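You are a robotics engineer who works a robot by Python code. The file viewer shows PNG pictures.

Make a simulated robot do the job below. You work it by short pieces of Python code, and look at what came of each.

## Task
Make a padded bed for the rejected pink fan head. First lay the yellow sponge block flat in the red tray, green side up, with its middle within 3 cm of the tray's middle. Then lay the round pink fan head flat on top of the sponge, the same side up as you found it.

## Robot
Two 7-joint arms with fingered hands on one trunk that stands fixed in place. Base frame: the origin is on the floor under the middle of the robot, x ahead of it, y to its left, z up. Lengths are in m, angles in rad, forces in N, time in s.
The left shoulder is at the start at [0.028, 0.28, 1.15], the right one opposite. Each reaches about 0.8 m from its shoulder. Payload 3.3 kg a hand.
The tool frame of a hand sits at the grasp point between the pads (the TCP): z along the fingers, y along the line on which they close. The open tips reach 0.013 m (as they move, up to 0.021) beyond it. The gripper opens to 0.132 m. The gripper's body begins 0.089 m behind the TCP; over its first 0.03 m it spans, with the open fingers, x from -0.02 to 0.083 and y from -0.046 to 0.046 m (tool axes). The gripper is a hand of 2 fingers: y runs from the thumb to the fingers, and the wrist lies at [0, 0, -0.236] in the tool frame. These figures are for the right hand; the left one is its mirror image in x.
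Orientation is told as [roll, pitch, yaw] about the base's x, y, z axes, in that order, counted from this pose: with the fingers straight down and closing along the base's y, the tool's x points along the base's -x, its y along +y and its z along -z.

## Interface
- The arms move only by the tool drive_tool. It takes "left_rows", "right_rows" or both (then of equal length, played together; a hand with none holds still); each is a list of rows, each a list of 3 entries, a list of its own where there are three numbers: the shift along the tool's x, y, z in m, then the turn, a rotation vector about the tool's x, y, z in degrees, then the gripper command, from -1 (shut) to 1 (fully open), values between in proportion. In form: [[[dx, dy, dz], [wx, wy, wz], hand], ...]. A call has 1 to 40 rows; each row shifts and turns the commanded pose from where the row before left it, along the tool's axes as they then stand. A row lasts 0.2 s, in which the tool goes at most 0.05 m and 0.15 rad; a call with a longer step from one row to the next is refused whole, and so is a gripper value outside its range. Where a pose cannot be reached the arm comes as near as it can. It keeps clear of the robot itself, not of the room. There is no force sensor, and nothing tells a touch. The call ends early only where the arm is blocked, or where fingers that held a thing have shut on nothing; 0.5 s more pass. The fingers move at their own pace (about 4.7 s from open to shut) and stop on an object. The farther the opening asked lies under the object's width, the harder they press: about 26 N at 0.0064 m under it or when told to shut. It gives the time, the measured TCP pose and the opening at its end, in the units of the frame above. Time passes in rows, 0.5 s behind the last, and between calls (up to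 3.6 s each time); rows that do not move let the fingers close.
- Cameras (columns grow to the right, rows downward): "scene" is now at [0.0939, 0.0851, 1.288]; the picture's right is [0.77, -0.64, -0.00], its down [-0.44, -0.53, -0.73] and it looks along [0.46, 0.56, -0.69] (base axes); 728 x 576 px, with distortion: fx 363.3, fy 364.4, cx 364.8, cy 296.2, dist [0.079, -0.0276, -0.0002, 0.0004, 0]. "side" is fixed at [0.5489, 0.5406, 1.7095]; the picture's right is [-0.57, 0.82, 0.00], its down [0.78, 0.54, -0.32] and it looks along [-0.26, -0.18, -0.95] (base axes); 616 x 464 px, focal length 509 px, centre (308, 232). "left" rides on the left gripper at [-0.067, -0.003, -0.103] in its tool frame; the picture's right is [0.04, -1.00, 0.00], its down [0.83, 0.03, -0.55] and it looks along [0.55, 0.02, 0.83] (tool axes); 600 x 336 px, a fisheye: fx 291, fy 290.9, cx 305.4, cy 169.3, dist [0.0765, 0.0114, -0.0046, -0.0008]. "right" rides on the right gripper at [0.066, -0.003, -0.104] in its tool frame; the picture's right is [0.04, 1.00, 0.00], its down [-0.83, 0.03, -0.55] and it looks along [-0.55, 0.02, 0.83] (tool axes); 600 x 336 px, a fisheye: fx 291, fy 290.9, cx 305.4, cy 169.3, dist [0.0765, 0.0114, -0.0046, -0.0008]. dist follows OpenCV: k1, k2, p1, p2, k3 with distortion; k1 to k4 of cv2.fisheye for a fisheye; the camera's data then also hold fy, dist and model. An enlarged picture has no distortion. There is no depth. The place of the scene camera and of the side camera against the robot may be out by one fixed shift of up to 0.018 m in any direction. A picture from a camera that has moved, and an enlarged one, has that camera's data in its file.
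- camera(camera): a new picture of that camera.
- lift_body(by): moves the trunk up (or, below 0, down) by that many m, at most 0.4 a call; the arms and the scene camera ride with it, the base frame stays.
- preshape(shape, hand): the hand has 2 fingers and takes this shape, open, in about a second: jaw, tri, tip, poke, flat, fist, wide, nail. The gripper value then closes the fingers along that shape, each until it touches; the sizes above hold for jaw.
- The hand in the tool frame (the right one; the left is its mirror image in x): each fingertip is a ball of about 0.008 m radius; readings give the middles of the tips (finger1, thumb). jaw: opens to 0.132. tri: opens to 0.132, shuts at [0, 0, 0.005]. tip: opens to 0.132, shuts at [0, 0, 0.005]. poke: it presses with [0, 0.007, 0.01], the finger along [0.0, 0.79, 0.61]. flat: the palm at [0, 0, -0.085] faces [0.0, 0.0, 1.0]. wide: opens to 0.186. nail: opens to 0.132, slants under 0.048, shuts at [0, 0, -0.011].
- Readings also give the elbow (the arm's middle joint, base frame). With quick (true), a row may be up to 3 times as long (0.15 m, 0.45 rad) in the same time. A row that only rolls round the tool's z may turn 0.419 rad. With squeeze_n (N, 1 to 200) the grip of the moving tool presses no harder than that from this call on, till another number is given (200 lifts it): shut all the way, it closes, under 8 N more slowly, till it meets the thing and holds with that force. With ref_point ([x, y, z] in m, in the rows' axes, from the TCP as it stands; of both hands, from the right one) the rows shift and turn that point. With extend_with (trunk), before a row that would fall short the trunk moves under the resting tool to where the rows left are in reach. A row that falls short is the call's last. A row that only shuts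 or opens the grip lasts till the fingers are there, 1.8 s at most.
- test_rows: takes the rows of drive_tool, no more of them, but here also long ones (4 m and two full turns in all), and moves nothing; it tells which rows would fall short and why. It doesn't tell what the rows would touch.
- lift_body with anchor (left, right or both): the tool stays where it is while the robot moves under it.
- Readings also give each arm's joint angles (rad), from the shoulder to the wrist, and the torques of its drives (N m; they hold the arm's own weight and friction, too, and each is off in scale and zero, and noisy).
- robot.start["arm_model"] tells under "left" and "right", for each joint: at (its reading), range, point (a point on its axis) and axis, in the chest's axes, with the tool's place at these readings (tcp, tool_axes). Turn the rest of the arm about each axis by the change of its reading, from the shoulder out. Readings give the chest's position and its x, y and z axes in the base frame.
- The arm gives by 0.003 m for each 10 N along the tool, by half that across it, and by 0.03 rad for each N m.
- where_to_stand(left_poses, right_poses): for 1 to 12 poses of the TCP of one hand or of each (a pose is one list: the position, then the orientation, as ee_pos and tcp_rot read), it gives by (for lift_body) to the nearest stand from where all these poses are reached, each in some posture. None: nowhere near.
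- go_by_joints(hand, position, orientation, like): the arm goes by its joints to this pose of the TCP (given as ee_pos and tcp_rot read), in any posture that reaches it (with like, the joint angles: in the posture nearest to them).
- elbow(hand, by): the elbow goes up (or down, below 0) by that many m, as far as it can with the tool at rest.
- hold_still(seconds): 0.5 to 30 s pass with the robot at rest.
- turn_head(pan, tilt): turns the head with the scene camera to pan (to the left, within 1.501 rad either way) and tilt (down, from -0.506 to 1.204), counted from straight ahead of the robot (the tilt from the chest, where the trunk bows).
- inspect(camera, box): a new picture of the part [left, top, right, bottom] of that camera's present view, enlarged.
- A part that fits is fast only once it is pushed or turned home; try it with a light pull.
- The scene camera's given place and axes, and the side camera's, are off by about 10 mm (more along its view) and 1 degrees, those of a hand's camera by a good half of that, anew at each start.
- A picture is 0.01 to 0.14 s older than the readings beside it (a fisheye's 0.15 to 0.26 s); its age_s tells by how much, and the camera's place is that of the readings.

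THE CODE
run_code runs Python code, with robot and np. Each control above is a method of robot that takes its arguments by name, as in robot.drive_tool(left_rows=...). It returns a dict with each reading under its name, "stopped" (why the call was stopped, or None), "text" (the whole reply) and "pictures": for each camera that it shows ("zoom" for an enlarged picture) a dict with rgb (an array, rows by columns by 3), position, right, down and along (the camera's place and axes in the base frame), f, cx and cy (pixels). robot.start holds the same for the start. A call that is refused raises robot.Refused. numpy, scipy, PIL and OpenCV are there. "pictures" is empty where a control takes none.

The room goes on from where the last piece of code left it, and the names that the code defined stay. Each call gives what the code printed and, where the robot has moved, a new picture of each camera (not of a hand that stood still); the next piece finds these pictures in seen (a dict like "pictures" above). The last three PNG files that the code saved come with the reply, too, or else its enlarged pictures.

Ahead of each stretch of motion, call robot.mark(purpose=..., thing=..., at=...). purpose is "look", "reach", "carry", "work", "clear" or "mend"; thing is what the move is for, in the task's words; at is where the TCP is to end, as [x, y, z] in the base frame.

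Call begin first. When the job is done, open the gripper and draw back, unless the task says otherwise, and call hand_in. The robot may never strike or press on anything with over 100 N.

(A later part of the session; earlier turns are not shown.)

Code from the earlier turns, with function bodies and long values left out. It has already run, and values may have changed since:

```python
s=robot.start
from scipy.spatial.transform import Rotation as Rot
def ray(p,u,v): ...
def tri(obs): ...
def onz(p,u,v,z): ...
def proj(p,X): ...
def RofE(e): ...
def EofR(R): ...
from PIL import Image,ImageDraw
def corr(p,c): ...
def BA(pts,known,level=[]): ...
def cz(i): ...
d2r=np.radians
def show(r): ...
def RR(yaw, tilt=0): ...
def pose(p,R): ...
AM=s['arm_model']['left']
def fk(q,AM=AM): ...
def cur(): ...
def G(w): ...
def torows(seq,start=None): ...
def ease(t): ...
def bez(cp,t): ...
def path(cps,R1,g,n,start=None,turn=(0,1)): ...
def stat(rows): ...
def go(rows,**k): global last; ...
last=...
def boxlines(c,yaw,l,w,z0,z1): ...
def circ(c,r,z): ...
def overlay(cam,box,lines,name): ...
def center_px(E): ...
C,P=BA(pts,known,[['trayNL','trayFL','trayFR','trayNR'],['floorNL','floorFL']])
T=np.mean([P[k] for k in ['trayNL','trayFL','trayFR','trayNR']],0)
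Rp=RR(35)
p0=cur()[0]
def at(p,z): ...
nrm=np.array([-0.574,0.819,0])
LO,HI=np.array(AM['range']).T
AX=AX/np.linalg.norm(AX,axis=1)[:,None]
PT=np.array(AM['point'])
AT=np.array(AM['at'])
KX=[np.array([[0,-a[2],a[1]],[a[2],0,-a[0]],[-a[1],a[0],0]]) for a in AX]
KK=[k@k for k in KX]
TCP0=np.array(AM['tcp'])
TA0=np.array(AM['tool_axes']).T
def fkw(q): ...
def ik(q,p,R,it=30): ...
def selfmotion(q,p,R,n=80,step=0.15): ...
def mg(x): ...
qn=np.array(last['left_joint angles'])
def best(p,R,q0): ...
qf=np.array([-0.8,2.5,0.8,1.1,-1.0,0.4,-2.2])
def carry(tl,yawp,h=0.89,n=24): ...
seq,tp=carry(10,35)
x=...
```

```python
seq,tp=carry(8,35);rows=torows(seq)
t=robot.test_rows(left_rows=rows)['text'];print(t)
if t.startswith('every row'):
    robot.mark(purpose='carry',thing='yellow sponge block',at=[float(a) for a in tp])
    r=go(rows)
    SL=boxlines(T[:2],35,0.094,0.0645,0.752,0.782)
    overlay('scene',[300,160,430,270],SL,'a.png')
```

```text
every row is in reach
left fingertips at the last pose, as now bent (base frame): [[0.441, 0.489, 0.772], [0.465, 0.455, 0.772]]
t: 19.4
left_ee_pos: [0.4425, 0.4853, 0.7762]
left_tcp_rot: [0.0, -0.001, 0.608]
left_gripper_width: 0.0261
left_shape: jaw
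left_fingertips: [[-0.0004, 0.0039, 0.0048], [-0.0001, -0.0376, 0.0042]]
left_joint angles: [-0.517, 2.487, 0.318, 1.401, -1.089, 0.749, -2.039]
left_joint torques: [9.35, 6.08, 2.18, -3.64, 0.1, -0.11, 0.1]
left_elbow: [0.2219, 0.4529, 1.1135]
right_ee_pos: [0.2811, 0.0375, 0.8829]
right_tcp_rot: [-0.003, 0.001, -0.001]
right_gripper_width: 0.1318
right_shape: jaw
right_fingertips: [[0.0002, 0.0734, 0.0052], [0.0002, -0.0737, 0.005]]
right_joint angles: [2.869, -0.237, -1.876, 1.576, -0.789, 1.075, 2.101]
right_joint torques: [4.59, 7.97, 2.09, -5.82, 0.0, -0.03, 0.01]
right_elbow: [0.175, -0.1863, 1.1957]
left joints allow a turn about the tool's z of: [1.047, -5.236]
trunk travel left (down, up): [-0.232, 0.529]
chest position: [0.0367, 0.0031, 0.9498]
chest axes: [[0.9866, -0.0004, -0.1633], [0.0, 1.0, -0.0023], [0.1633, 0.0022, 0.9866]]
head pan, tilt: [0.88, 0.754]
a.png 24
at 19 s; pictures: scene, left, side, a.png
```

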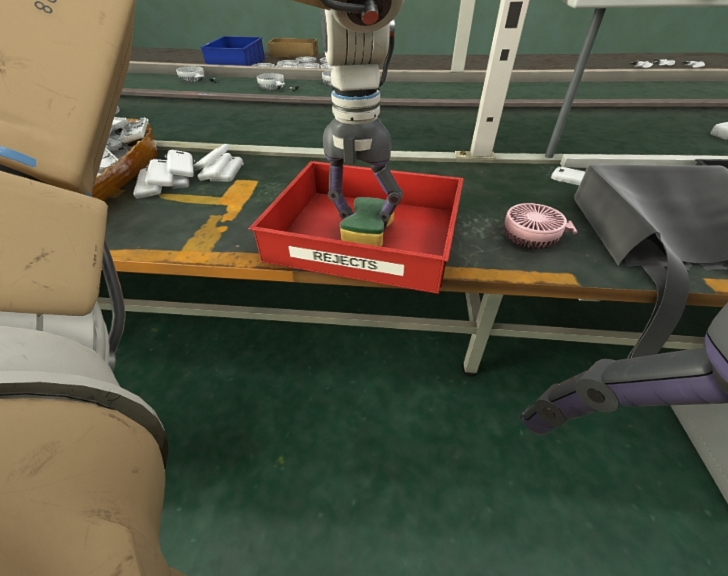

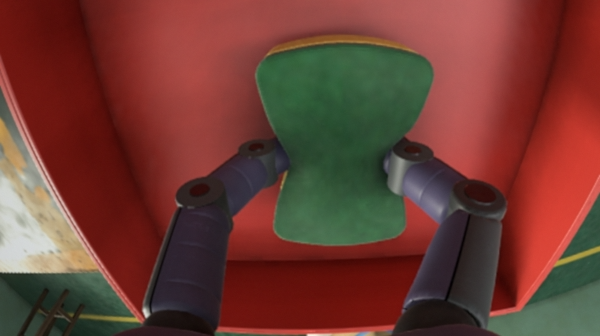

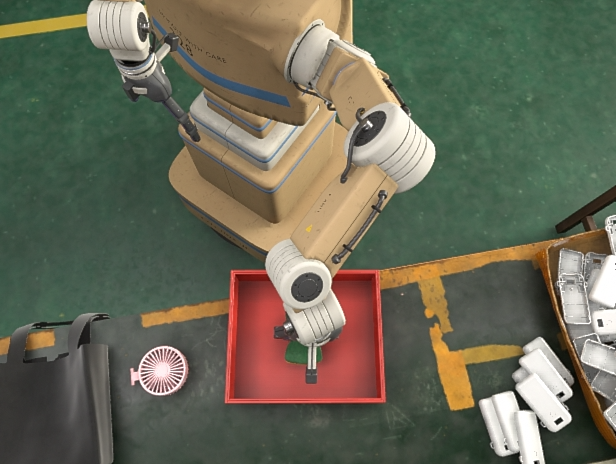

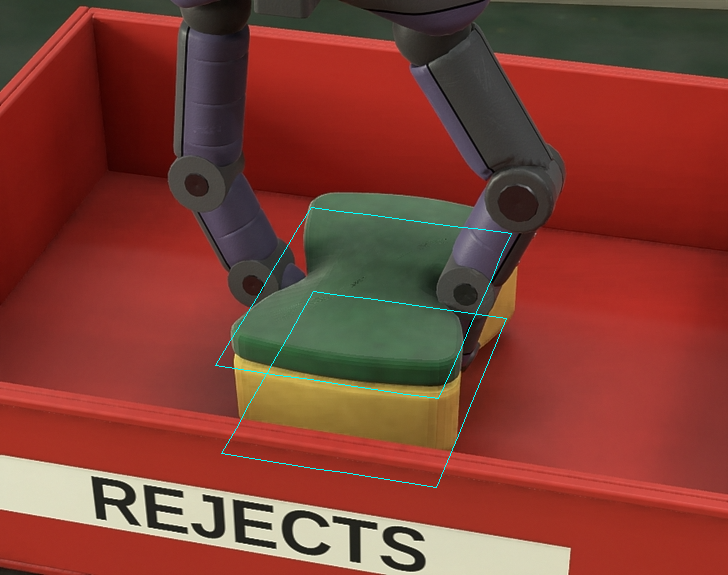

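```python
p,R=cur();q=np.array([p[0],p[1],0.7725])
robot.mark(purpose='carry',thing='yellow sponge block',at=[float(a) for a in q])
last=robot.drive_tool(left_rows=torows([(q,R,-1)]))
robot.mark(purpose='clear',thing='yellow sponge block',at=[float(a) for a in q])
r=go([[[0,0,0],[0,0,0],G(0.105)]])
overlay('scene',[300,160,430,270],SL,'a.png')
```

```text
t: 21.0
left_ee_pos: [0.4454, 0.4862, 0.7732]
left_tcp_rot: [0.0, -0.001, 0.608]
left_gripper_width: 0.1054
left_shape: jaw
left_fingertips: [[-0.0003, 0.0603, 0.0053], [0.0, -0.0613, 0.0052]]
left_joint angles: [-0.524, 2.482, 0.321, 1.405, -1.082, 0.74, -2.033]
left_joint torques: [9.57, 6.64, 2.12, -3.89, 0.02, -0.03, 0.05]
left_elbow: [0.2228, 0.4548, 1.1114]
right_ee_pos: [0.2811, 0.0375, 0.8828]
right_tcp_rot: [-0.003, 0.001, -0.001]
right_gripper_width: 0.1318
right_shape: jaw
right_fingertips: [[0.0002, 0.0734, 0.0052], [0.0002, -0.0737, 0.005]]
right_joint angles: [2.869, -0.239, -1.876, 1.576, -0.789, 1.075, 2.1]
right_joint torques: [4.7, 8.02, 2.1, -5.63, 0.0, -0.03, 0.01]
right_elbow: [0.175, -0.1863, 1.1957]
left joints allow a turn about the tool's z of: [1.047, -5.236]
trunk travel left (down, up): [-0.232, 0.529]
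chest position: [0.0367, 0.003, 0.9498]
chest axes: [[0.9866, -0.0004, -0.1633], [0.0, 1.0, -0.0022], [0.1633, 0.0022, 0.9866]]
head pan, tilt: [0.88, 0.754]
a.png 25
at 21 s; pictures: scene, left, side, a.png
```

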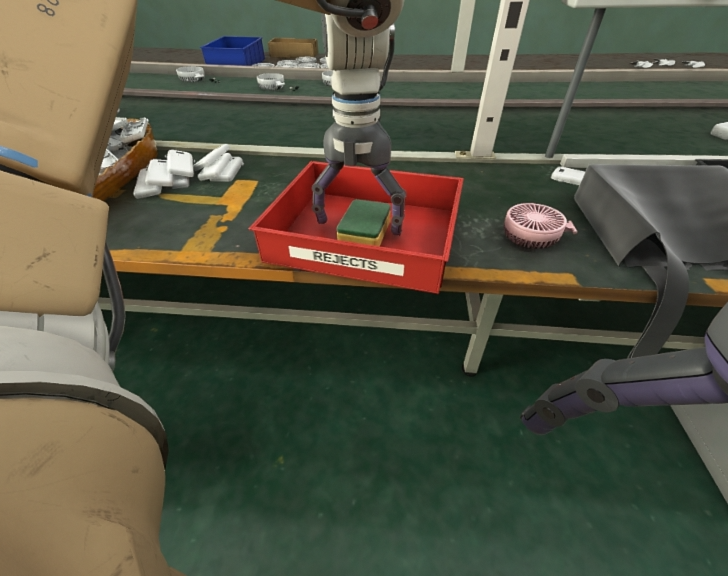

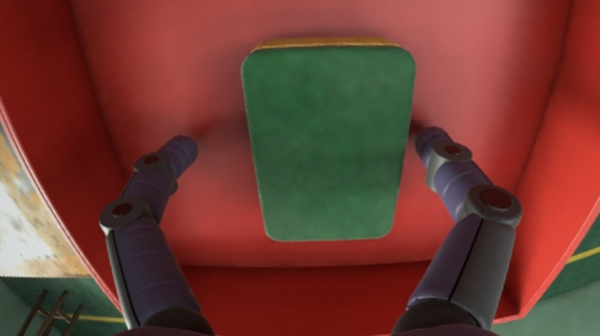

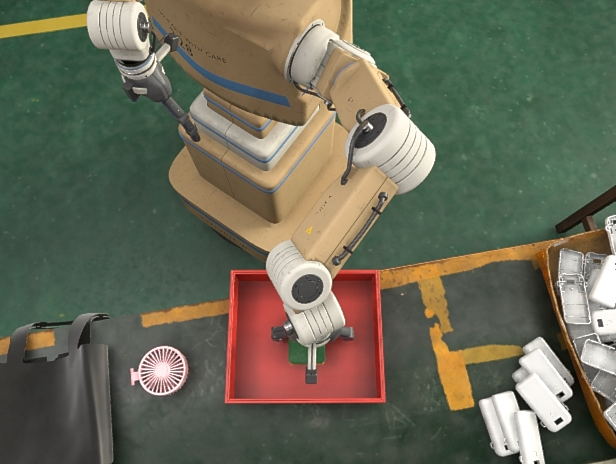

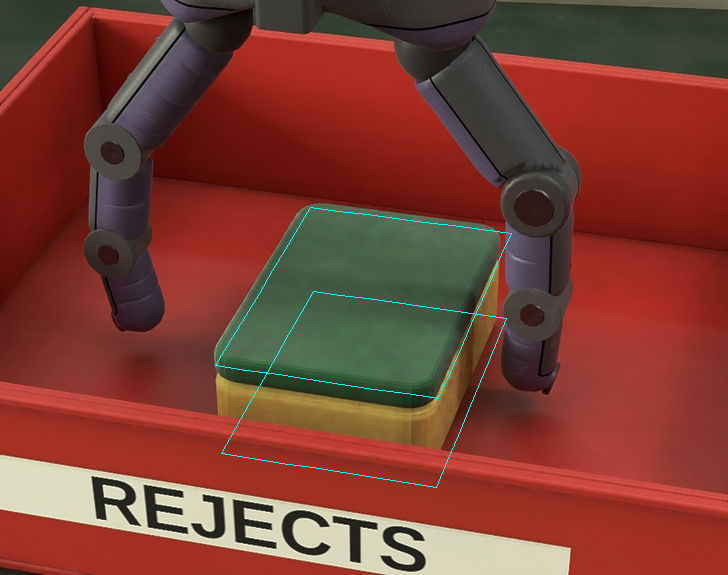

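```python
F=np.array([0.6428,0.3033,0.774])
rimP=np.array([P[a]*(1-t)+P[b]*t for a,b in(('trayNL','trayFL'),('trayFL','trayFR'),('trayFR','trayNR'),('trayNR','trayNL')) for t in np.linspace(0,1,60)])
wallP=np.vstack([rimP-[0,0,dz] for dz in np.linspace(0,0.055,8)])
def handpts(w):
    y=w/2+0.008;H=[]
    for sg in(1,-1):
        ch=np.array([[0,sg*0.03,-0.095],[0,sg*(y-0.002),-0.043],[0,sg*y,0.006]])
        for k in range(2):
            for t in np.linspace(0,1,7):H.append(np.r_[ch[k]*(1-t)+ch[k+1]*t,0.015 if k==0 else 0.012])
    for yy in(-0.022,0,0.022):H.append([0,yy,-0.11,0.028])
    for zz in np.linspace(-0.15,-0.26,6):H.append([0,0,zz,0.045])
    H.append([-0.067,0,-0.105,0.022])
    return np.array(H)
def clr(q,Q,w):
    H=handpts(w);W=q+H[:,:3]@Q.T
    return (np.linalg.norm(W[:,None]-wallP[None],axis=2).min(1)-H[:,3]).min()
for yaw in (-10,-18,-25,-32):
    for tilt in (36,40,44):
        R=RR(yaw,tilt);g=F-0.006*R[:,2]
        print(yaw,tilt,'clr',round(clr(g,R,0.12),3),'margins',[round(best(np.array(pp_),R,qf)[1],2) for pp_ in (g,g+[-0.01,0.005,0.05],g+[-0.04,0.04,0.09],[0.55,0.39,0.87])])
```

```text
-10 36 clr 0.034 margins [np.float64(0.08), np.float64(0.09), np.float64(0.2), np.float64(0.36)]
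-10 40 clr 0.032 margins [np.float64(0.12), np.float64(0.15), np.float64(0.27), np.float64(0.42)]
-10 44 clr 0.03 margins [np.float64(0.16), np.float64(0.2), np.float64(0.32), np.float64(0.47)]
-18 36 clr 0.038 margins [np.float64(0.1), np.float64(0.12), np.float64(0.22), np.float64(0.33)]
-18 40 clr 0.036 margins [np.float64(0.15), np.float64(0.18), np.float64(0.27), np.float64(0.35)]
-18 44 clr 0.033 margins [np.float64(0.18), np.float64(0.23), np.float64(0.33), np.float64(0.38)]
-25 36 clr 0.042 margins [np.float64(0.11), np.float64(0.11), np.float64(0.17), np.float64(0.25)]
-25 40 clr 0.039 margins [np.float64(0.16), np.float64(0.18), np.float64(0.23), np.float64(0.29)]
-25 44 clr 0.032 margins [np.float64(0.2), np.float64(0.23), np.float64(0.28), np.float64(0.31)]
-32 36 clr 0.046 margins [np.float64(0.08), np.float64(0.08), np.float64(0.13), np.float64(0.2)]
-32 40 clr 0.039 margins [np.float64(0.13), np.float64(0.13), np.float64(0.19), np.float64(0.22)]
-32 44 clr 0.031 margins [np.float64(0.16), np.float64(0.18), np.float64(0.23), np.float64(0.26)]
at 21 s; pictures: none, as the robot has not moved
```

```python
YF,TF=-22,39
RF=RR(YF,TF);gF=F-0.006*RF[:,2];pre=gF+np.array([-0.015,0.006,0.05])
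p0=cur()[0];n=26
seq=path([at(p0,0.87),at(p0,0.91),[0.58,0.36,0.91],pre+[-0.012,0.005,0.04],pre],RF,0,n)
out=[]
for i,(q,Q,g) in enumerate(seq):
    t=(i+1)/n
    out.append((q,RR(34.8+(YF-34.8)*ease((t-0.2)/0.7),TF*ease((t-0.04)/0.62)),G(0.105) if t<0.3 else G(0.118)))
seq=out;x=np.array(last['left_joint angles'])
for q,Q,g in seq:
    x,m=best(q,Q,x);print(q,x.round(2),round(m,2),round(clr(q,Q,0.118),3))
rows=torows(seq);stat(rows)
fin=torows(path([gF],RF,G(0.118),6,start=(pre,RF)),start=(pre,RF))
print(robot.test_rows(left_rows=rows+fin)['text'])
```

```text
[0.4454 0.4862 0.7745] [-0.62  2.42  0.53  1.3  -1.29  0.66 -2.17] 0.14 0.041
[0.4454 0.4862 0.7783] [-0.61  2.42  0.53  1.3  -1.3   0.66 -2.17] 0.14 0.042
[0.4454 0.4862 0.7847] [-0.58  2.42  0.53  1.33 -1.3   0.64 -2.15] 0.15 0.042
[0.4455 0.4861 0.7934] [-0.55  2.4   0.54  1.37 -1.31  0.61 -2.13] 0.16 0.042
[0.4458 0.4858 0.8044] [-0.47  2.42  0.48  1.44 -1.25  0.6  -2.07] 0.15 0.042
[0.4467 0.485  0.8174] [-0.42  2.4   0.49  1.49 -1.26  0.56 -2.04] 0.16 0.044
[0.4488 0.483  0.8322] [-0.36  2.39  0.5   1.55 -1.27  0.51 -2.02] 0.17 0.049
[0.4531 0.4788 0.8478] [-0.31  2.39  0.52  1.61 -1.27  0.46 -2.01] 0.17 0.061
[0.4608 0.4715 0.8625] [-0.28  2.39  0.54  1.65 -1.25  0.42 -2.  ] 0.17 0.065
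[0.4719 0.4609 0.8743] [-0.29  2.36  0.64  1.68 -1.29  0.34 -2.02] 0.17 0.064
[0.4852 0.448  0.8825] [-0.28  2.36  0.67  1.72 -1.25  0.29 -2.03] 0.2 0.063
[0.4997 0.4338 0.8876] [-0.29  2.36  0.69  1.75 -1.2   0.25 -2.04] 0.2 0.063
[0.5147 0.419  0.8901] [-0.34  2.33  0.79  1.76 -1.21  0.18 -2.1 ] 0.24 0.066
[0.5298 0.4041 0.8906] [-0.41  2.3   0.88  1.76 -1.2   0.12 -2.17] 0.27 0.071
[0.5446 0.3893 0.8892] [-0.5   2.27  0.98  1.74 -1.18  0.08 -2.26] 0.28 0.078
[0.5587 0.375  0.8863] [-0.58  2.26  1.07  1.71 -1.17  0.06 -2.35] 0.3 0.072
[0.572  0.3615 0.8821] [-0.67  2.27  1.16  1.65 -1.16  0.06 -2.46] 0.3 0.061
[0.5842 0.3492 0.8766] [-0.76  2.28  1.25  1.59 -1.15  0.07 -2.56] 0.29 0.052
[0.5949 0.3382 0.87  ] [-0.84  2.3   1.33  1.52 -1.16  0.07 -2.66] 0.27 0.048
[0.6041 0.3288 0.8625] [-0.87  2.32  1.32  1.48 -1.11  0.1  -2.72] 0.24 0.049
[0.6114 0.3215 0.8544] [-0.9   2.34  1.32  1.44 -1.08  0.12 -2.77] 0.23 0.051
[0.6168 0.3163 0.8464] [-0.88  2.36  1.23  1.43 -1.    0.16 -2.77] 0.2 0.053
[0.6205 0.3132 0.8391] [-0.9   2.37  1.22  1.42 -0.97  0.16 -2.78] 0.2 0.054
[0.6227 0.3115 0.8335] [-0.92  2.37  1.22  1.41 -0.96  0.15 -2.78] 0.19 0.053
[0.6239 0.3109 0.8299] [-0.92  2.38  1.22  1.41 -0.95  0.15 -2.78] 0.19 0.052
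[0.6243 0.3107 0.8287] [-0.93  2.38  1.22  1.41 -0.95  0.14 -2.78] 0.19 0.052
26 max step 0.021233882808350202 max turn 0.0966653524878552
every row is in reach
left fingertips at the last pose, as now bent (base frame): [[0.663, 0.36, 0.773], [0.618, 0.247, 0.773]]
at 21 s; pictures: scene, side
```

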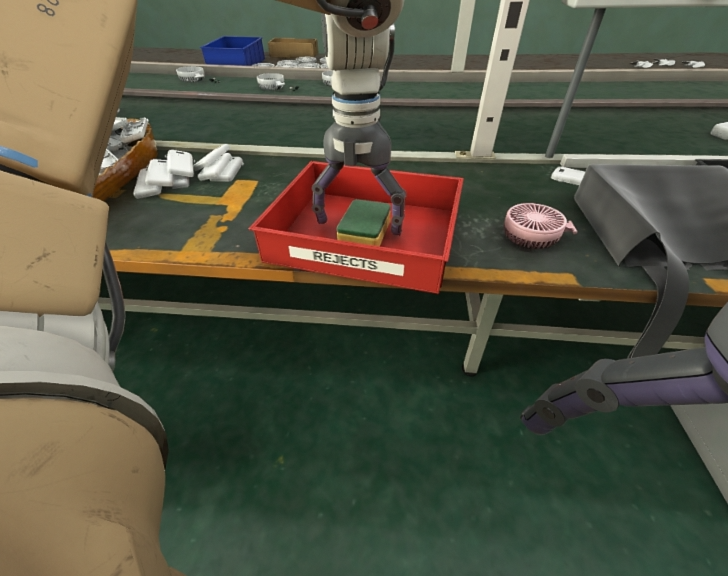

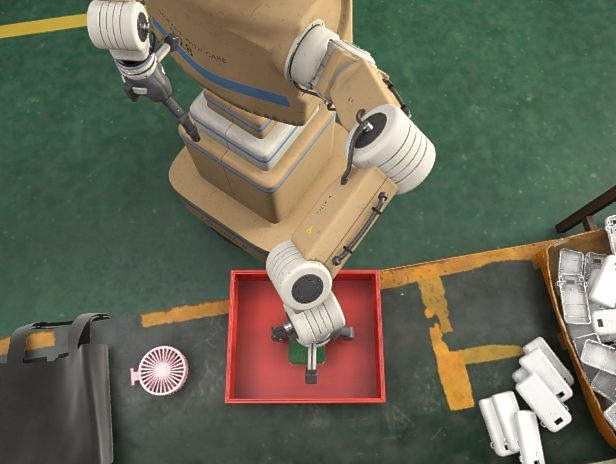

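```python
pan=tri([(corr(s['pictures']['scene'],C['scene']),540,136),(corr(seen['scene'],C['scene']),570,5)]);print('panel corner',pan)
dmin=min(np.linalg.norm((q+handpts(0.118)[:,:3]@Q.T)-pan[0],axis=1).min() for q,Q,g in seq);print(dmin)
if dmin>0.15:
    robot.mark(purpose='reach',thing='round pink fan head',at=[float(a) for a in gF])
    r=go(rows)
    FL=[circ(F,0.041,0.784),circ(F,0.003,0.785)]
    u,v=proj(corr(r['pictures']['left'],C['left']),[F[0],F[1],0.785]) if 'left' in r['pictures'] else (305,170)
    overlay('left',[int(u-100),max(0,int(v-100)),int(u+100),min(336,int(v+100))],FL,'a.png')
    overlay('side',[210,255,400,415],SL,'b.png')
```

```text
panel corner (array([0.8554, 0.4595, 1.0041]), [0.0005, 0.0005])
0.2777146463992301
t: 26.5
left_ee_pos: [0.6243, 0.3107, 0.8291]
left_tcp_rot: [-0.004, -0.68, -0.378]
left_gripper_width: 0.1159
left_shape: jaw
left_fingertips: [[-0.0009, 0.0675, 0.0049], [0.0003, -0.067, 0.0052]]
left_joint angles: [-0.649, 2.498, 0.667, 1.504, -0.55, 0.29, -2.524]
left_joint torques: [10.71, 4.22, 3.15, -4.05, 0.94, -0.34, 0.06]
left_elbow: [0.2429, 0.4418, 1.0967]
right_ee_pos: [0.2811, 0.0375, 0.8828]
right_tcp_rot: [-0.003, 0.001, -0.001]
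right_gripper_width: 0.1318
right_shape: jaw
right_fingertips: [[0.0002, 0.0734, 0.0052], [0.0002, -0.0737, 0.005]]
right_joint angles: [2.871, -0.239, -1.874, 1.574, -0.791, 1.077, 2.1]
right_joint torques: [4.66, 7.84, 2.03, -5.75, 0.01, -0.03, 0.0]
right_elbow: [0.1784, -0.1833, 1.194]
left joints allow a turn about the tool's z of: [0.524, -5.934]
trunk travel left (down, up): [-0.232, 0.529]
chest position: [0.037, 0.0027, 0.9494]
chest axes: [[0.9865, -0.0003, -0.1639], [0.0, 1.0, -0.0019], [0.1639, 0.0019, 0.9865]]
head pan, tilt: [0.88, 0.754]
a.png 26
b.png 27
at 27 s; pictures: scene, left, side, a.png, b.png
```

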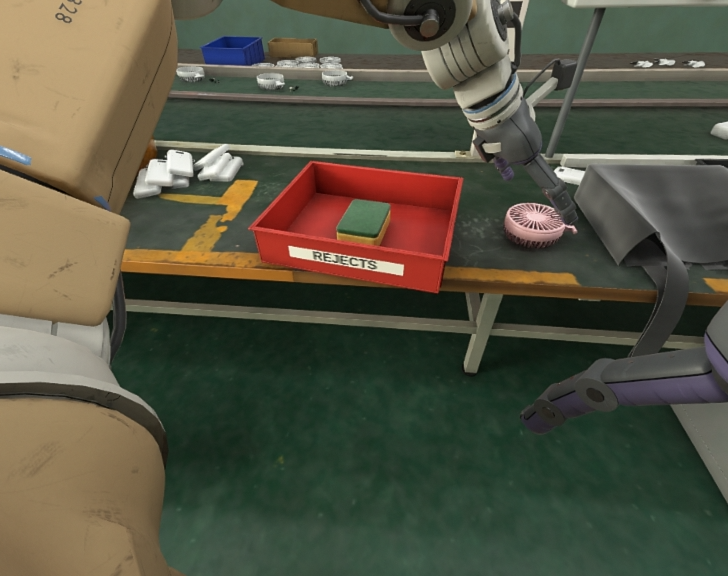

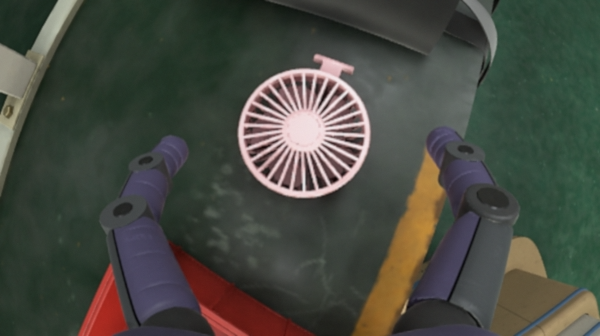

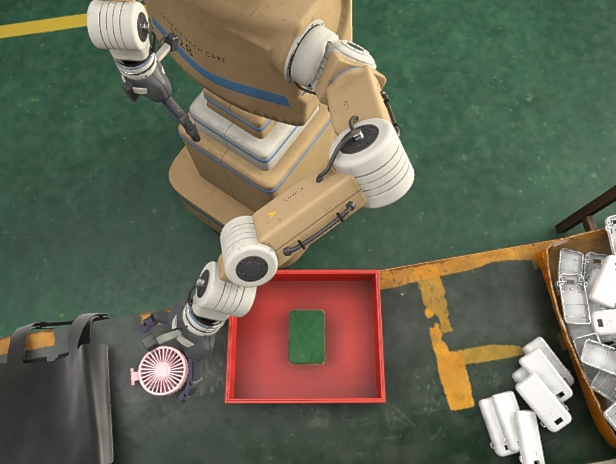

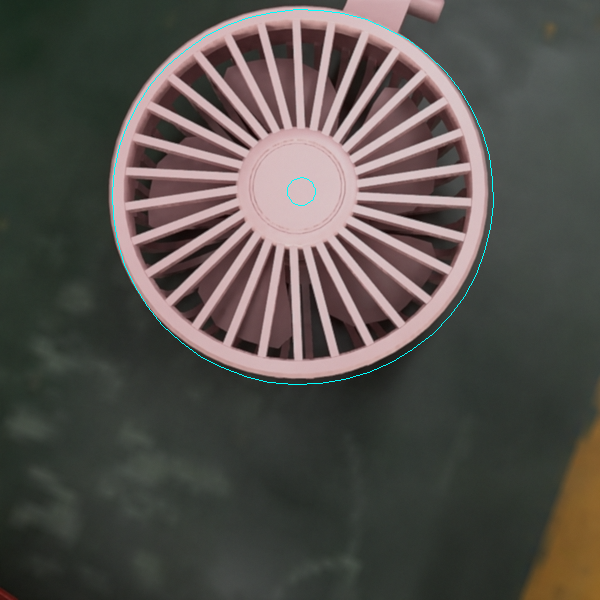

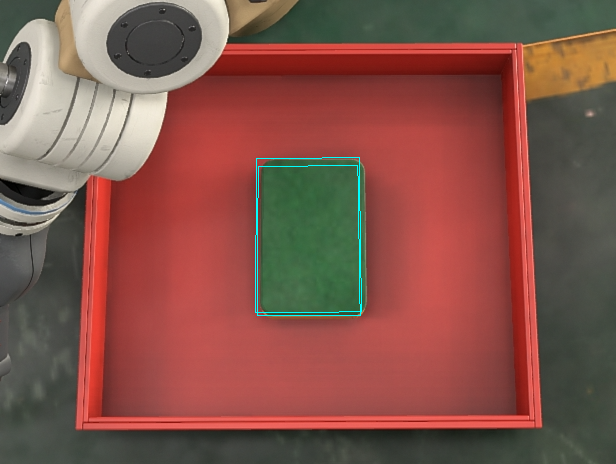

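```python
f=onz(cz(26),297,187,0.785);print(f)
S=onz(cz(27),312,238,0.781);print('sponge',S,S[:2]-T[:2])
F=np.array([f[0],f[1],0.7745]);gF=F-0.0055*RF[:,2]
robot.mark(purpose='reach',thing='round pink fan head',at=[float(a) for a in gF])
rows=torows(path([gF],RF,G(0.108),6))+[[[0,0,0],[0,0,0],G(0.070)]]
r=go(rows,squeeze_n=12)
FL=[circ(F,0.041,0.784)]
overlay('scene',[480,160,610,270],FL,'a.png')
overlay('side',[110,310,230,420],FL,'b.png')
```

```text
[0.6441 0.3037 0.785 ]
sponge [0.4526 0.4776 0.781 ] [0.0007 0.0033]
t: 29.3
left_ee_pos: [0.6402, 0.3047, 0.7787]
left_tcp_rot: [0.002, -0.681, -0.384]
left_gripper_width: 0.0747
left_shape: jaw
left_fingertips: [[-0.0009, 0.0429, 0.0046], [0.0002, -0.0504, 0.0056]]
left_joint angles: [-0.803, 2.519, 0.686, 1.452, -0.478, 0.211, -2.548]
left_joint torques: [11.28, 3.56, 3.13, -3.4, 0.87, -0.35, 0.07]
left_elbow: [0.2695, 0.4324, 1.0713]
right_ee_pos: [0.2811, 0.0374, 0.8828]
right_tcp_rot: [-0.003, 0.001, -0.001]
right_gripper_width: 0.1318
right_shape: jaw
right_fingertips: [[0.0002, 0.0734, 0.0052], [0.0002, -0.0737, 0.005]]
right_joint angles: [2.869, -0.239, -1.874, 1.576, -0.789, 1.075, 2.101]
right_joint torques: [4.76, 8.09, 2.22, -5.67, 0.0, -0.04, 0.02]
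right_elbow: [0.1775, -0.1855, 1.1939]
left joints allow a turn about the tool's z of: [0.524, -5.76]
trunk travel left (down, up): [-0.232, 0.529]
chest position: [0.037, 0.0027, 0.9499]
chest axes: [[0.9865, -0.0003, -0.1635], [0.0, 1.0, -0.0019], [0.1635, 0.0019, 0.9865]]
head pan, tilt: [0.88, 0.754]
a.png 28
b.png 29
at 29 s; pictures: scene, left, side, a.png, b.png
```

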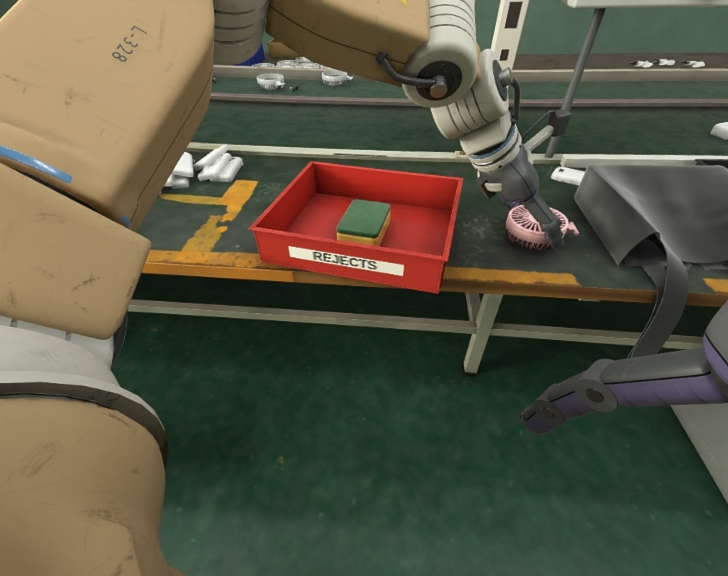

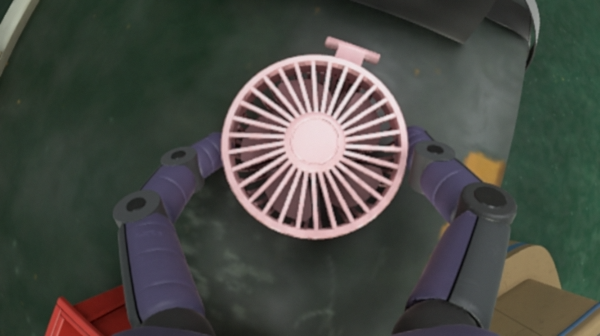

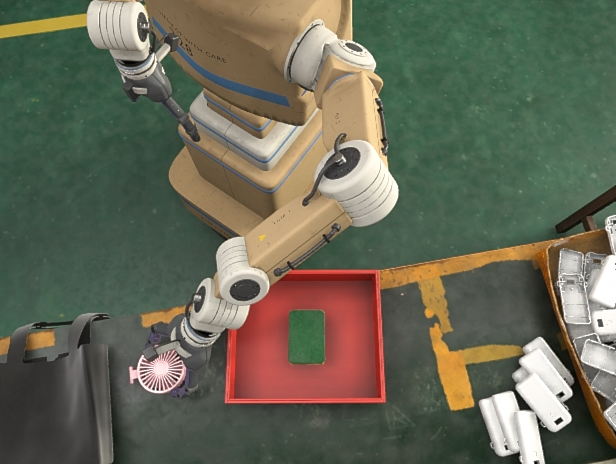

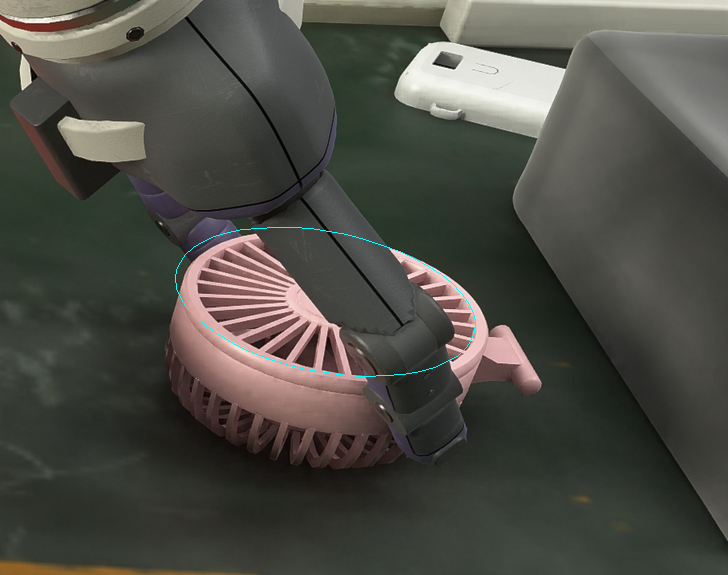

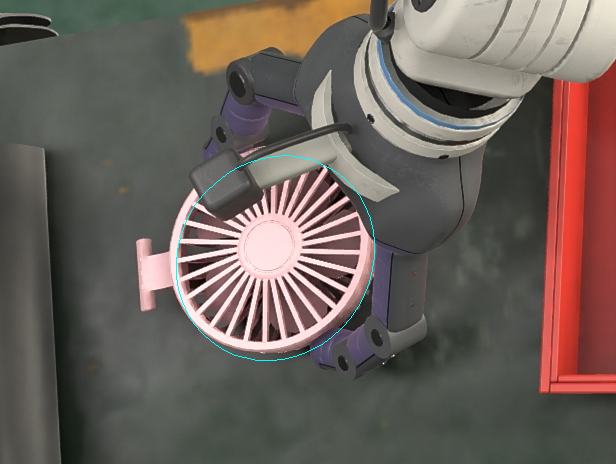

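```python
p0,R0c=cur()
f2=onz(corr(seen['left'],C['left']),315,141,0.785);off=R0c.T@(f2-p0);print(f2,off)
RP=RR(-10,TF);tp=np.array([S[0]+0.0005,S[1],0.785+0.035])-RP@off;print(tp)
seq=path([at(p0,0.89),at(p0+[-0.005,0.005,0],0.91),at(tp,0.91),at(tp,0.87),tp],RP,G(0.070),26,turn=(0.2,0.8))
nr=np.array([0.574,-0.819,0]);x=np.array(last['left_joint angles'])
for q,Q,g in seq:
    x,m=best(q,Q,x);c=q+Q@off
    print(q,round(m,2),'hand clr',round(clr(q,Q,0.08),3),'fan to wall',round((c-P['trayNR'])@nr,3),'bottom',round(c[2]-0.037,3))
rows=torows(seq);stat(rows)
print(robot.test_rows(left_rows=rows)['text'])
```

```text
[0.6422 0.2998 0.785 ] [-0.0068 -0.0038 -0.0026]
[0.4502 0.482  0.8137]
[0.6402 0.3047 0.7801] 0.15 hand clr 0.044 fan to wall 0.118 bottom 0.749
[0.6402 0.3047 0.7842] 0.14 hand clr 0.047 fan to wall 0.118 bottom 0.754
[0.6402 0.3047 0.791 ] 0.14 hand clr 0.051 fan to wall 0.118 bottom 0.76
[0.64   0.3049 0.8004] 0.15 hand clr 0.055 fan to wall 0.118 bottom 0.77
[0.6395 0.3054 0.8123] 0.14 hand clr 0.059 fan to wall 0.117 bottom 0.782
[0.6382 0.3066 0.8263] 0.15 hand clr 0.066 fan to wall 0.115 bottom 0.796
[0.635  0.3096 0.8419] 0.15 hand clr 0.073 fan to wall 0.111 bottom 0.811
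[0.6287 0.3155 0.8576] 0.16 hand clr 0.074 fan to wall 0.103 bottom 0.827
[0.6184 0.3252 0.8711] 0.19 hand clr 0.071 fan to wall 0.089 bottom 0.84
[0.6049 0.3377 0.881 ] 0.23 hand clr 0.068 fan to wall 0.071 bottom 0.85
[0.5897 0.3519 0.8875] 0.27 hand clr 0.066 fan to wall 0.051 bottom 0.857
[0.5735 0.3671 0.8914] 0.31 hand clr 0.067 fan to wall 0.029 bottom 0.861
[0.5568 0.3826 0.8933] 0.35 hand clr 0.073 fan to wall 0.007 bottom 0.863
[0.5401 0.3982 0.8934] 0.37 hand clr 0.07 fan to wall -0.016 bottom 0.863
[0.5236 0.4135 0.8919] 0.4 hand clr 0.068 fan to wall -0.038 bottom 0.861
[0.5078 0.4283 0.8889] 0.4 hand clr 0.07 fan to wall -0.059 bottom 0.858
[0.4929 0.4422 0.8843] 0.41 hand clr 0.075 fan to wall -0.079 bottom 0.854
[0.4793 0.4548 0.8778] 0.41 hand clr 0.081 fan to wall -0.097 bottom 0.847
[0.4677 0.4657 0.8694] 0.4 hand clr 0.078 fan to wall -0.113 bottom 0.839
[0.4588 0.4739 0.8587] 0.38 hand clr 0.074 fan to wall -0.124 bottom 0.828
[0.4534 0.479  0.8468] 0.36 hand clr 0.069 fan to wall -0.132 bottom 0.816
[0.4511 0.4811 0.8354] 0.37 hand clr 0.066 fan to wall -0.135 bottom 0.805
[0.4504 0.4818 0.826 ] 0.36 hand clr 0.064 fan to wall -0.136 bottom 0.795
[0.4502 0.482  0.8192] 0.35 hand clr 0.063 fan to wall -0.136 bottom 0.789
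[0.4502 0.482  0.8151] 0.36 hand clr 0.062 fan to wall -0.136 bottom 0.784
[0.4502 0.482  0.8137] 0.36 hand clr 0.061 fan to wall -0.136 bottom 0.783
26 max step 0.022867799928228075 max turn 0.020824095924448723
every row is in reach
left fingertips at the last pose, as now bent (base frame): [[0.461, 0.525, 0.808], [0.444, 0.432, 0.808]]
at 29 s; pictures: scene, side
```

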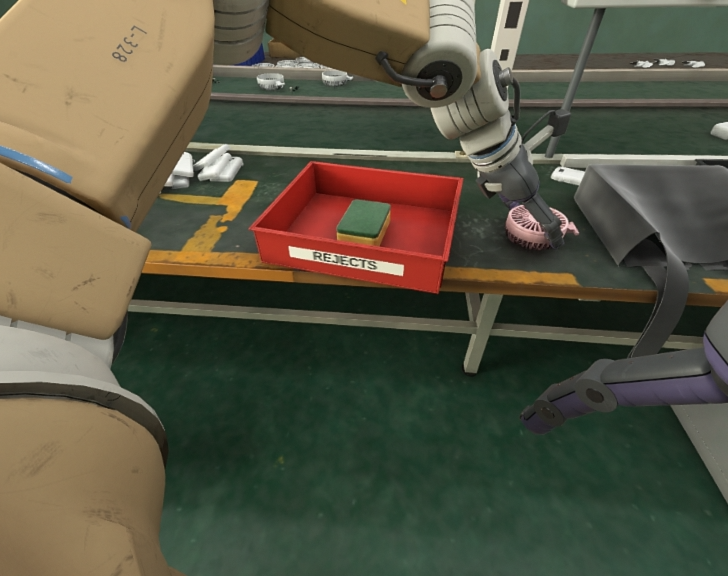

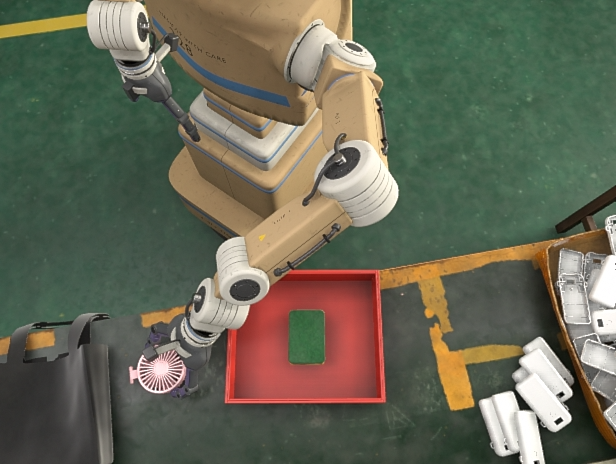

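```python
robot.mark(purpose='carry',thing='round pink fan head',at=[float(a) for a in tp])
r=go(rows)
FL=[circ(S,0.041,0.818)]
overlay('scene',[305,160,425,260],FL,'a.png')
overlay('side',[250,285,365,385],FL,'b.png')
```

```text
t: 34.7
left_ee_pos: [0.4516, 0.4821, 0.813]
left_tcp_rot: [-0.004, -0.677, -0.183]
left_gripper_width: 0.0742
left_shape: jaw
left_fingertips: [[-0.0009, 0.0429, 0.0046], [-0.0004, -0.0499, 0.0051]]
left_joint angles: [0.271, 1.681, 0.257, 1.977, -1.203, 0.068, -2.838]
left_joint torques: [4.53, 12.82, 3.82, -1.45, 1.18, -0.16, 0.1]
left_elbow: [0.076, 0.5679, 0.9889]
right_ee_pos: [0.2811, 0.0375, 0.8829]
right_tcp_rot: [-0.003, 0.001, -0.001]
right_gripper_width: 0.1318
right_shape: jaw
right_fingertips: [[0.0002, 0.0734, 0.0052], [0.0002, -0.0737, 0.005]]
right_joint angles: [2.866, -0.237, -1.878, 1.578, -0.789, 1.073, 2.1]
right_joint torques: [4.77, 7.48, 2.12, -5.74, 0.0, -0.03, 0.01]
right_elbow: [0.178, -0.1882, 1.1969]
left joints allow a turn about the tool's z of: [0.175, -5.76]
trunk travel left (down, up): [-0.232, 0.529]
chest position: [0.0365, 0.002, 0.9502]
chest axes: [[0.9868, -0.0004, -0.1621], [0.0, 1.0, -0.0028], [0.1621, 0.0027, 0.9868]]
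head pan, tilt: [0.88, 0.754]
a.png 30
b.png 31
at 35 s; pictures: scene, left, side, a.png, b.png
```

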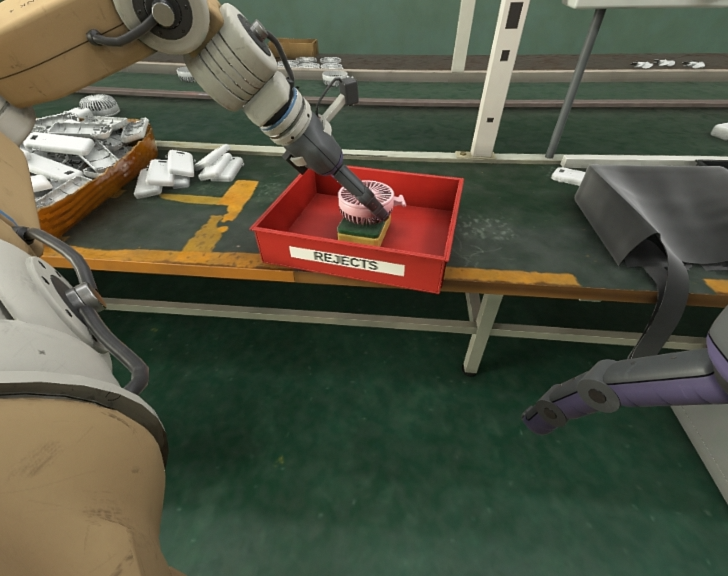

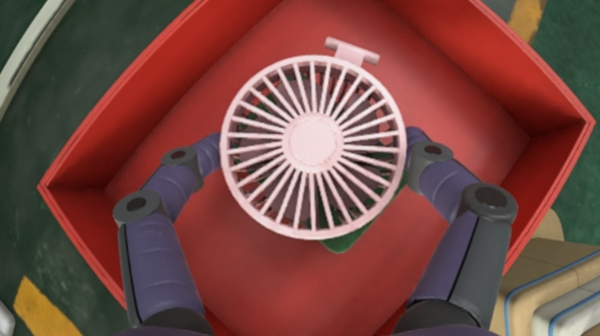

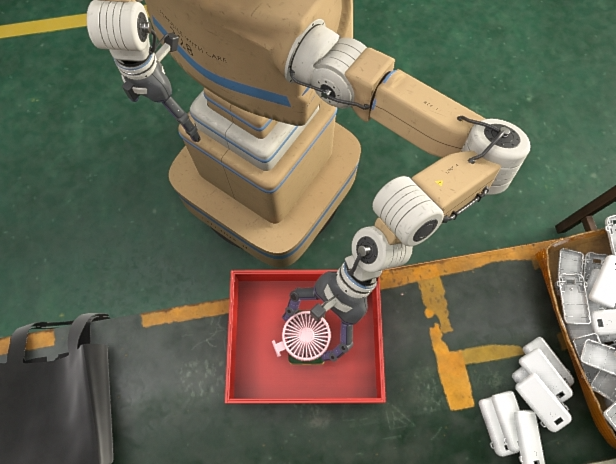

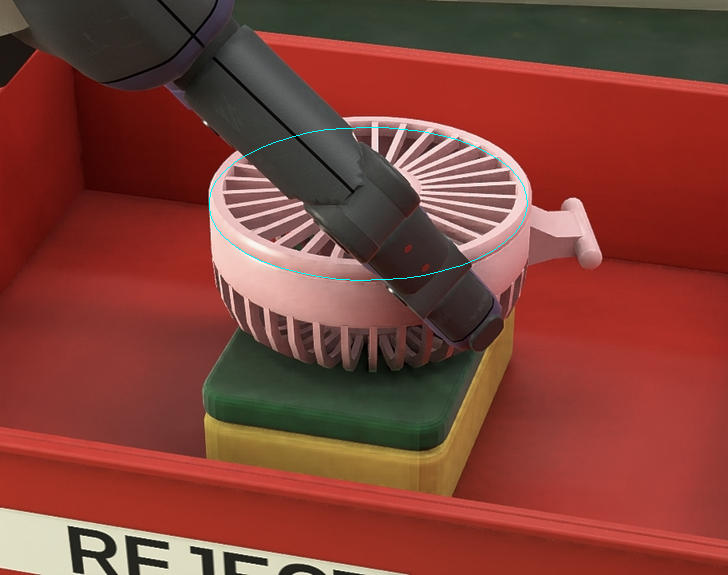

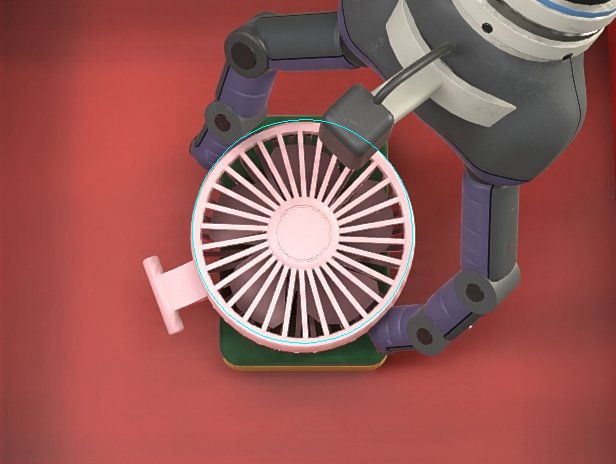

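```python
p,R=cur();q=p+[0,0,-0.002]
robot.mark(purpose='carry',thing='round pink fan head',at=[float(a) for a in q])
last=robot.drive_tool(left_rows=torows([(q,R,G(0.070))]))
endp=q+np.array([-0.05,0.005,0.15])
robot.mark(purpose='clear',thing='round pink fan head',at=[float(a) for a in endp])
r=go([[[0,0,0],[0,0,0],G(0.12)]])
overlay('scene',[305,160,425,260],FL,'a.png')
p,R=cur()
rows=torows(path([p+[-0.01,0,0.06],endp],R,1,10));stat(rows)
print(robot.test_rows(left_rows=rows)['text'])
```

```text
t: 36.8
left_ee_pos: [0.4507, 0.4836, 0.8098]
left_tcp_rot: [-0.003, -0.677, -0.18]
left_gripper_width: 0.1191
left_shape: jaw
left_fingertips: [[0.0002, 0.0678, 0.0048], [0.0008, -0.0699, 0.0053]]
left_joint angles: [0.276, 1.67, 0.253, 1.983, -1.208, 0.059, -2.84]
left_joint torques: [4.72, 12.52, 3.79, -1.26, 1.06, -0.17, 0.07]
left_elbow: [0.075, 0.5702, 0.9887]
right_ee_pos: [0.2811, 0.0375, 0.8829]
right_tcp_rot: [-0.003, 0.001, -0.001]
right_gripper_width: 0.1318
right_shape: jaw
right_fingertips: [[0.0002, 0.0734, 0.0052], [0.0002, -0.0737, 0.005]]
right_joint angles: [2.866, -0.237, -1.878, 1.578, -0.789, 1.073, 2.1]
right_joint torques: [4.65, 7.97, 2.06, -5.71, 0.02, -0.03, 0.01]
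right_elbow: [0.1792, -0.1885, 1.1974]
left joints allow a turn about the tool's z of: [0.175, -5.76]
trunk travel left (down, up): [-0.232, 0.529]
chest position: [0.0364, 0.002, 0.9502]
chest axes: [[0.9868, -0.0004, -0.1621], [0.0, 1.0, -0.0027], [0.1621, 0.0027, 0.9868]]
head pan, tilt: [0.88, 0.754]
a.png 32
10 max step 0.024623374396385785 max turn 9.200317171259643e-17
every row is in reach
left fingertips at the last pose, as now bent (base frame): [[0.416, 0.552, 0.957], [0.391, 0.417, 0.957]]
at 37 s; pictures: scene, left, side, a.png
```

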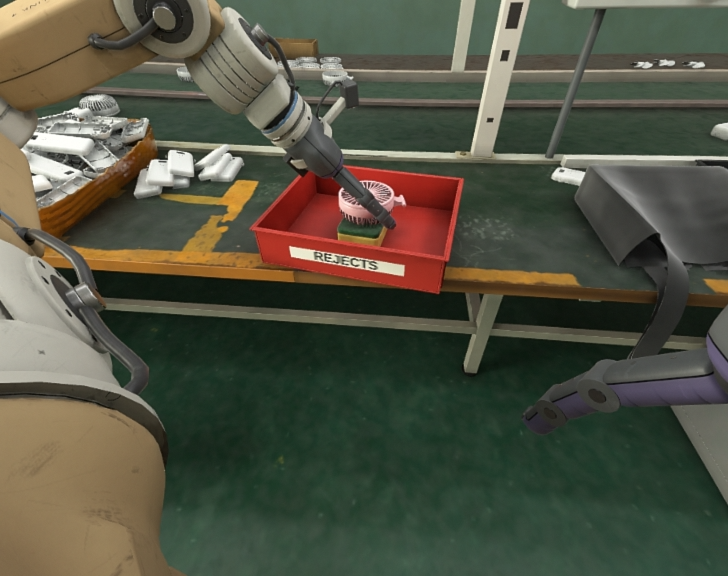

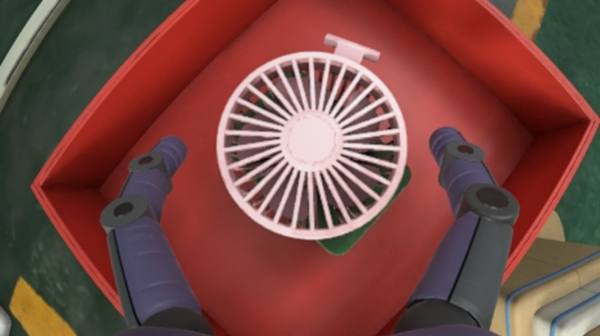

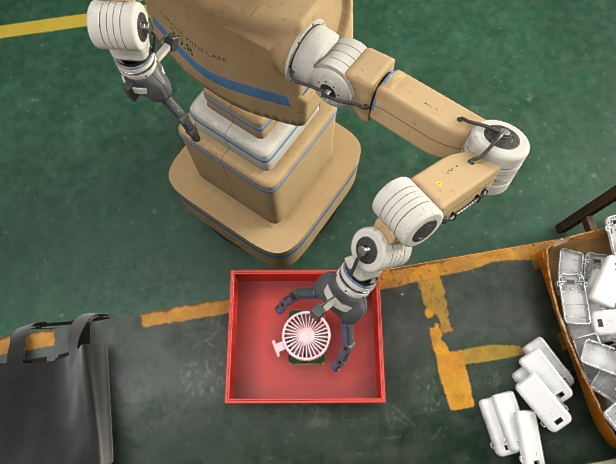

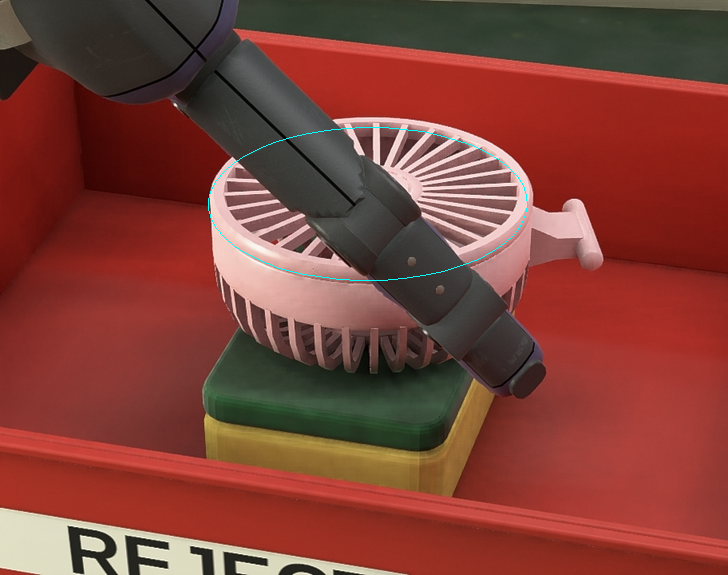

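```python
r=go(rows)
a=robot.inspect(camera='scene',box=[290,155,440,275])['pictures']['zoom']['rgb']
b=robot.inspect(camera='side',box=[210,255,400,415])['pictures']['zoom']['rgb']
c=robot.camera(camera='side')['pictures']['side']['rgb']
Image.fromarray(a).save('a.png');Image.fromarray(b).save('b.png')
Image.fromarray(np.clip(np.abs(c.astype(int)-s['pictures']['side']['rgb'].astype(int))*2,0,255).astype(np.uint8)).save('c.png')
```

```text
t: 39.2
left_ee_pos: [0.4012, 0.4856, 0.9612]
left_tcp_rot: [-0.003, -0.677, -0.181]
left_gripper_width: 0.1313
left_shape: jaw
left_fingertips: [[-0.0005, 0.0745, 0.0046], [0.0, -0.0746, 0.005]]
left_joint angles: [0.536, 2.115, 0.178, 1.854, -1.197, 0.552, -2.77]
left_joint torques: [3.1, 9.75, 2.95, -3.52, 0.87, -0.13, 0.04]
left_elbow: [0.022, 0.5279, 1.1025]
right_ee_pos: [0.2811, 0.0375, 0.8828]
right_tcp_rot: [-0.003, 0.001, -0.001]
right_gripper_width: 0.1318
right_shape: jaw
right_fingertips: [[0.0002, 0.0734, 0.0052], [0.0002, -0.0737, 0.005]]
right_joint angles: [2.869, -0.237, -1.878, 1.573, -0.789, 1.079, 2.096]
right_joint torques: [4.8, 8.02, 2.25, -5.65, 0.01, -0.04, 0.02]
right_elbow: [0.1778, -0.1847, 1.1949]
left joints allow a turn about the tool's z of: [0.349, -5.76]
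trunk travel left (down, up): [-0.232, 0.529]
chest position: [0.0355, 0.0027, 0.9502]
chest axes: [[0.9866, -0.0004, -0.163], [0.0, 1.0, -0.0025], [0.163, 0.0025, 0.9866]]
head pan, tilt: [0.88, 0.754]
at 39 s; pictures: scene, left, side, a.png, b.png, c.png
```

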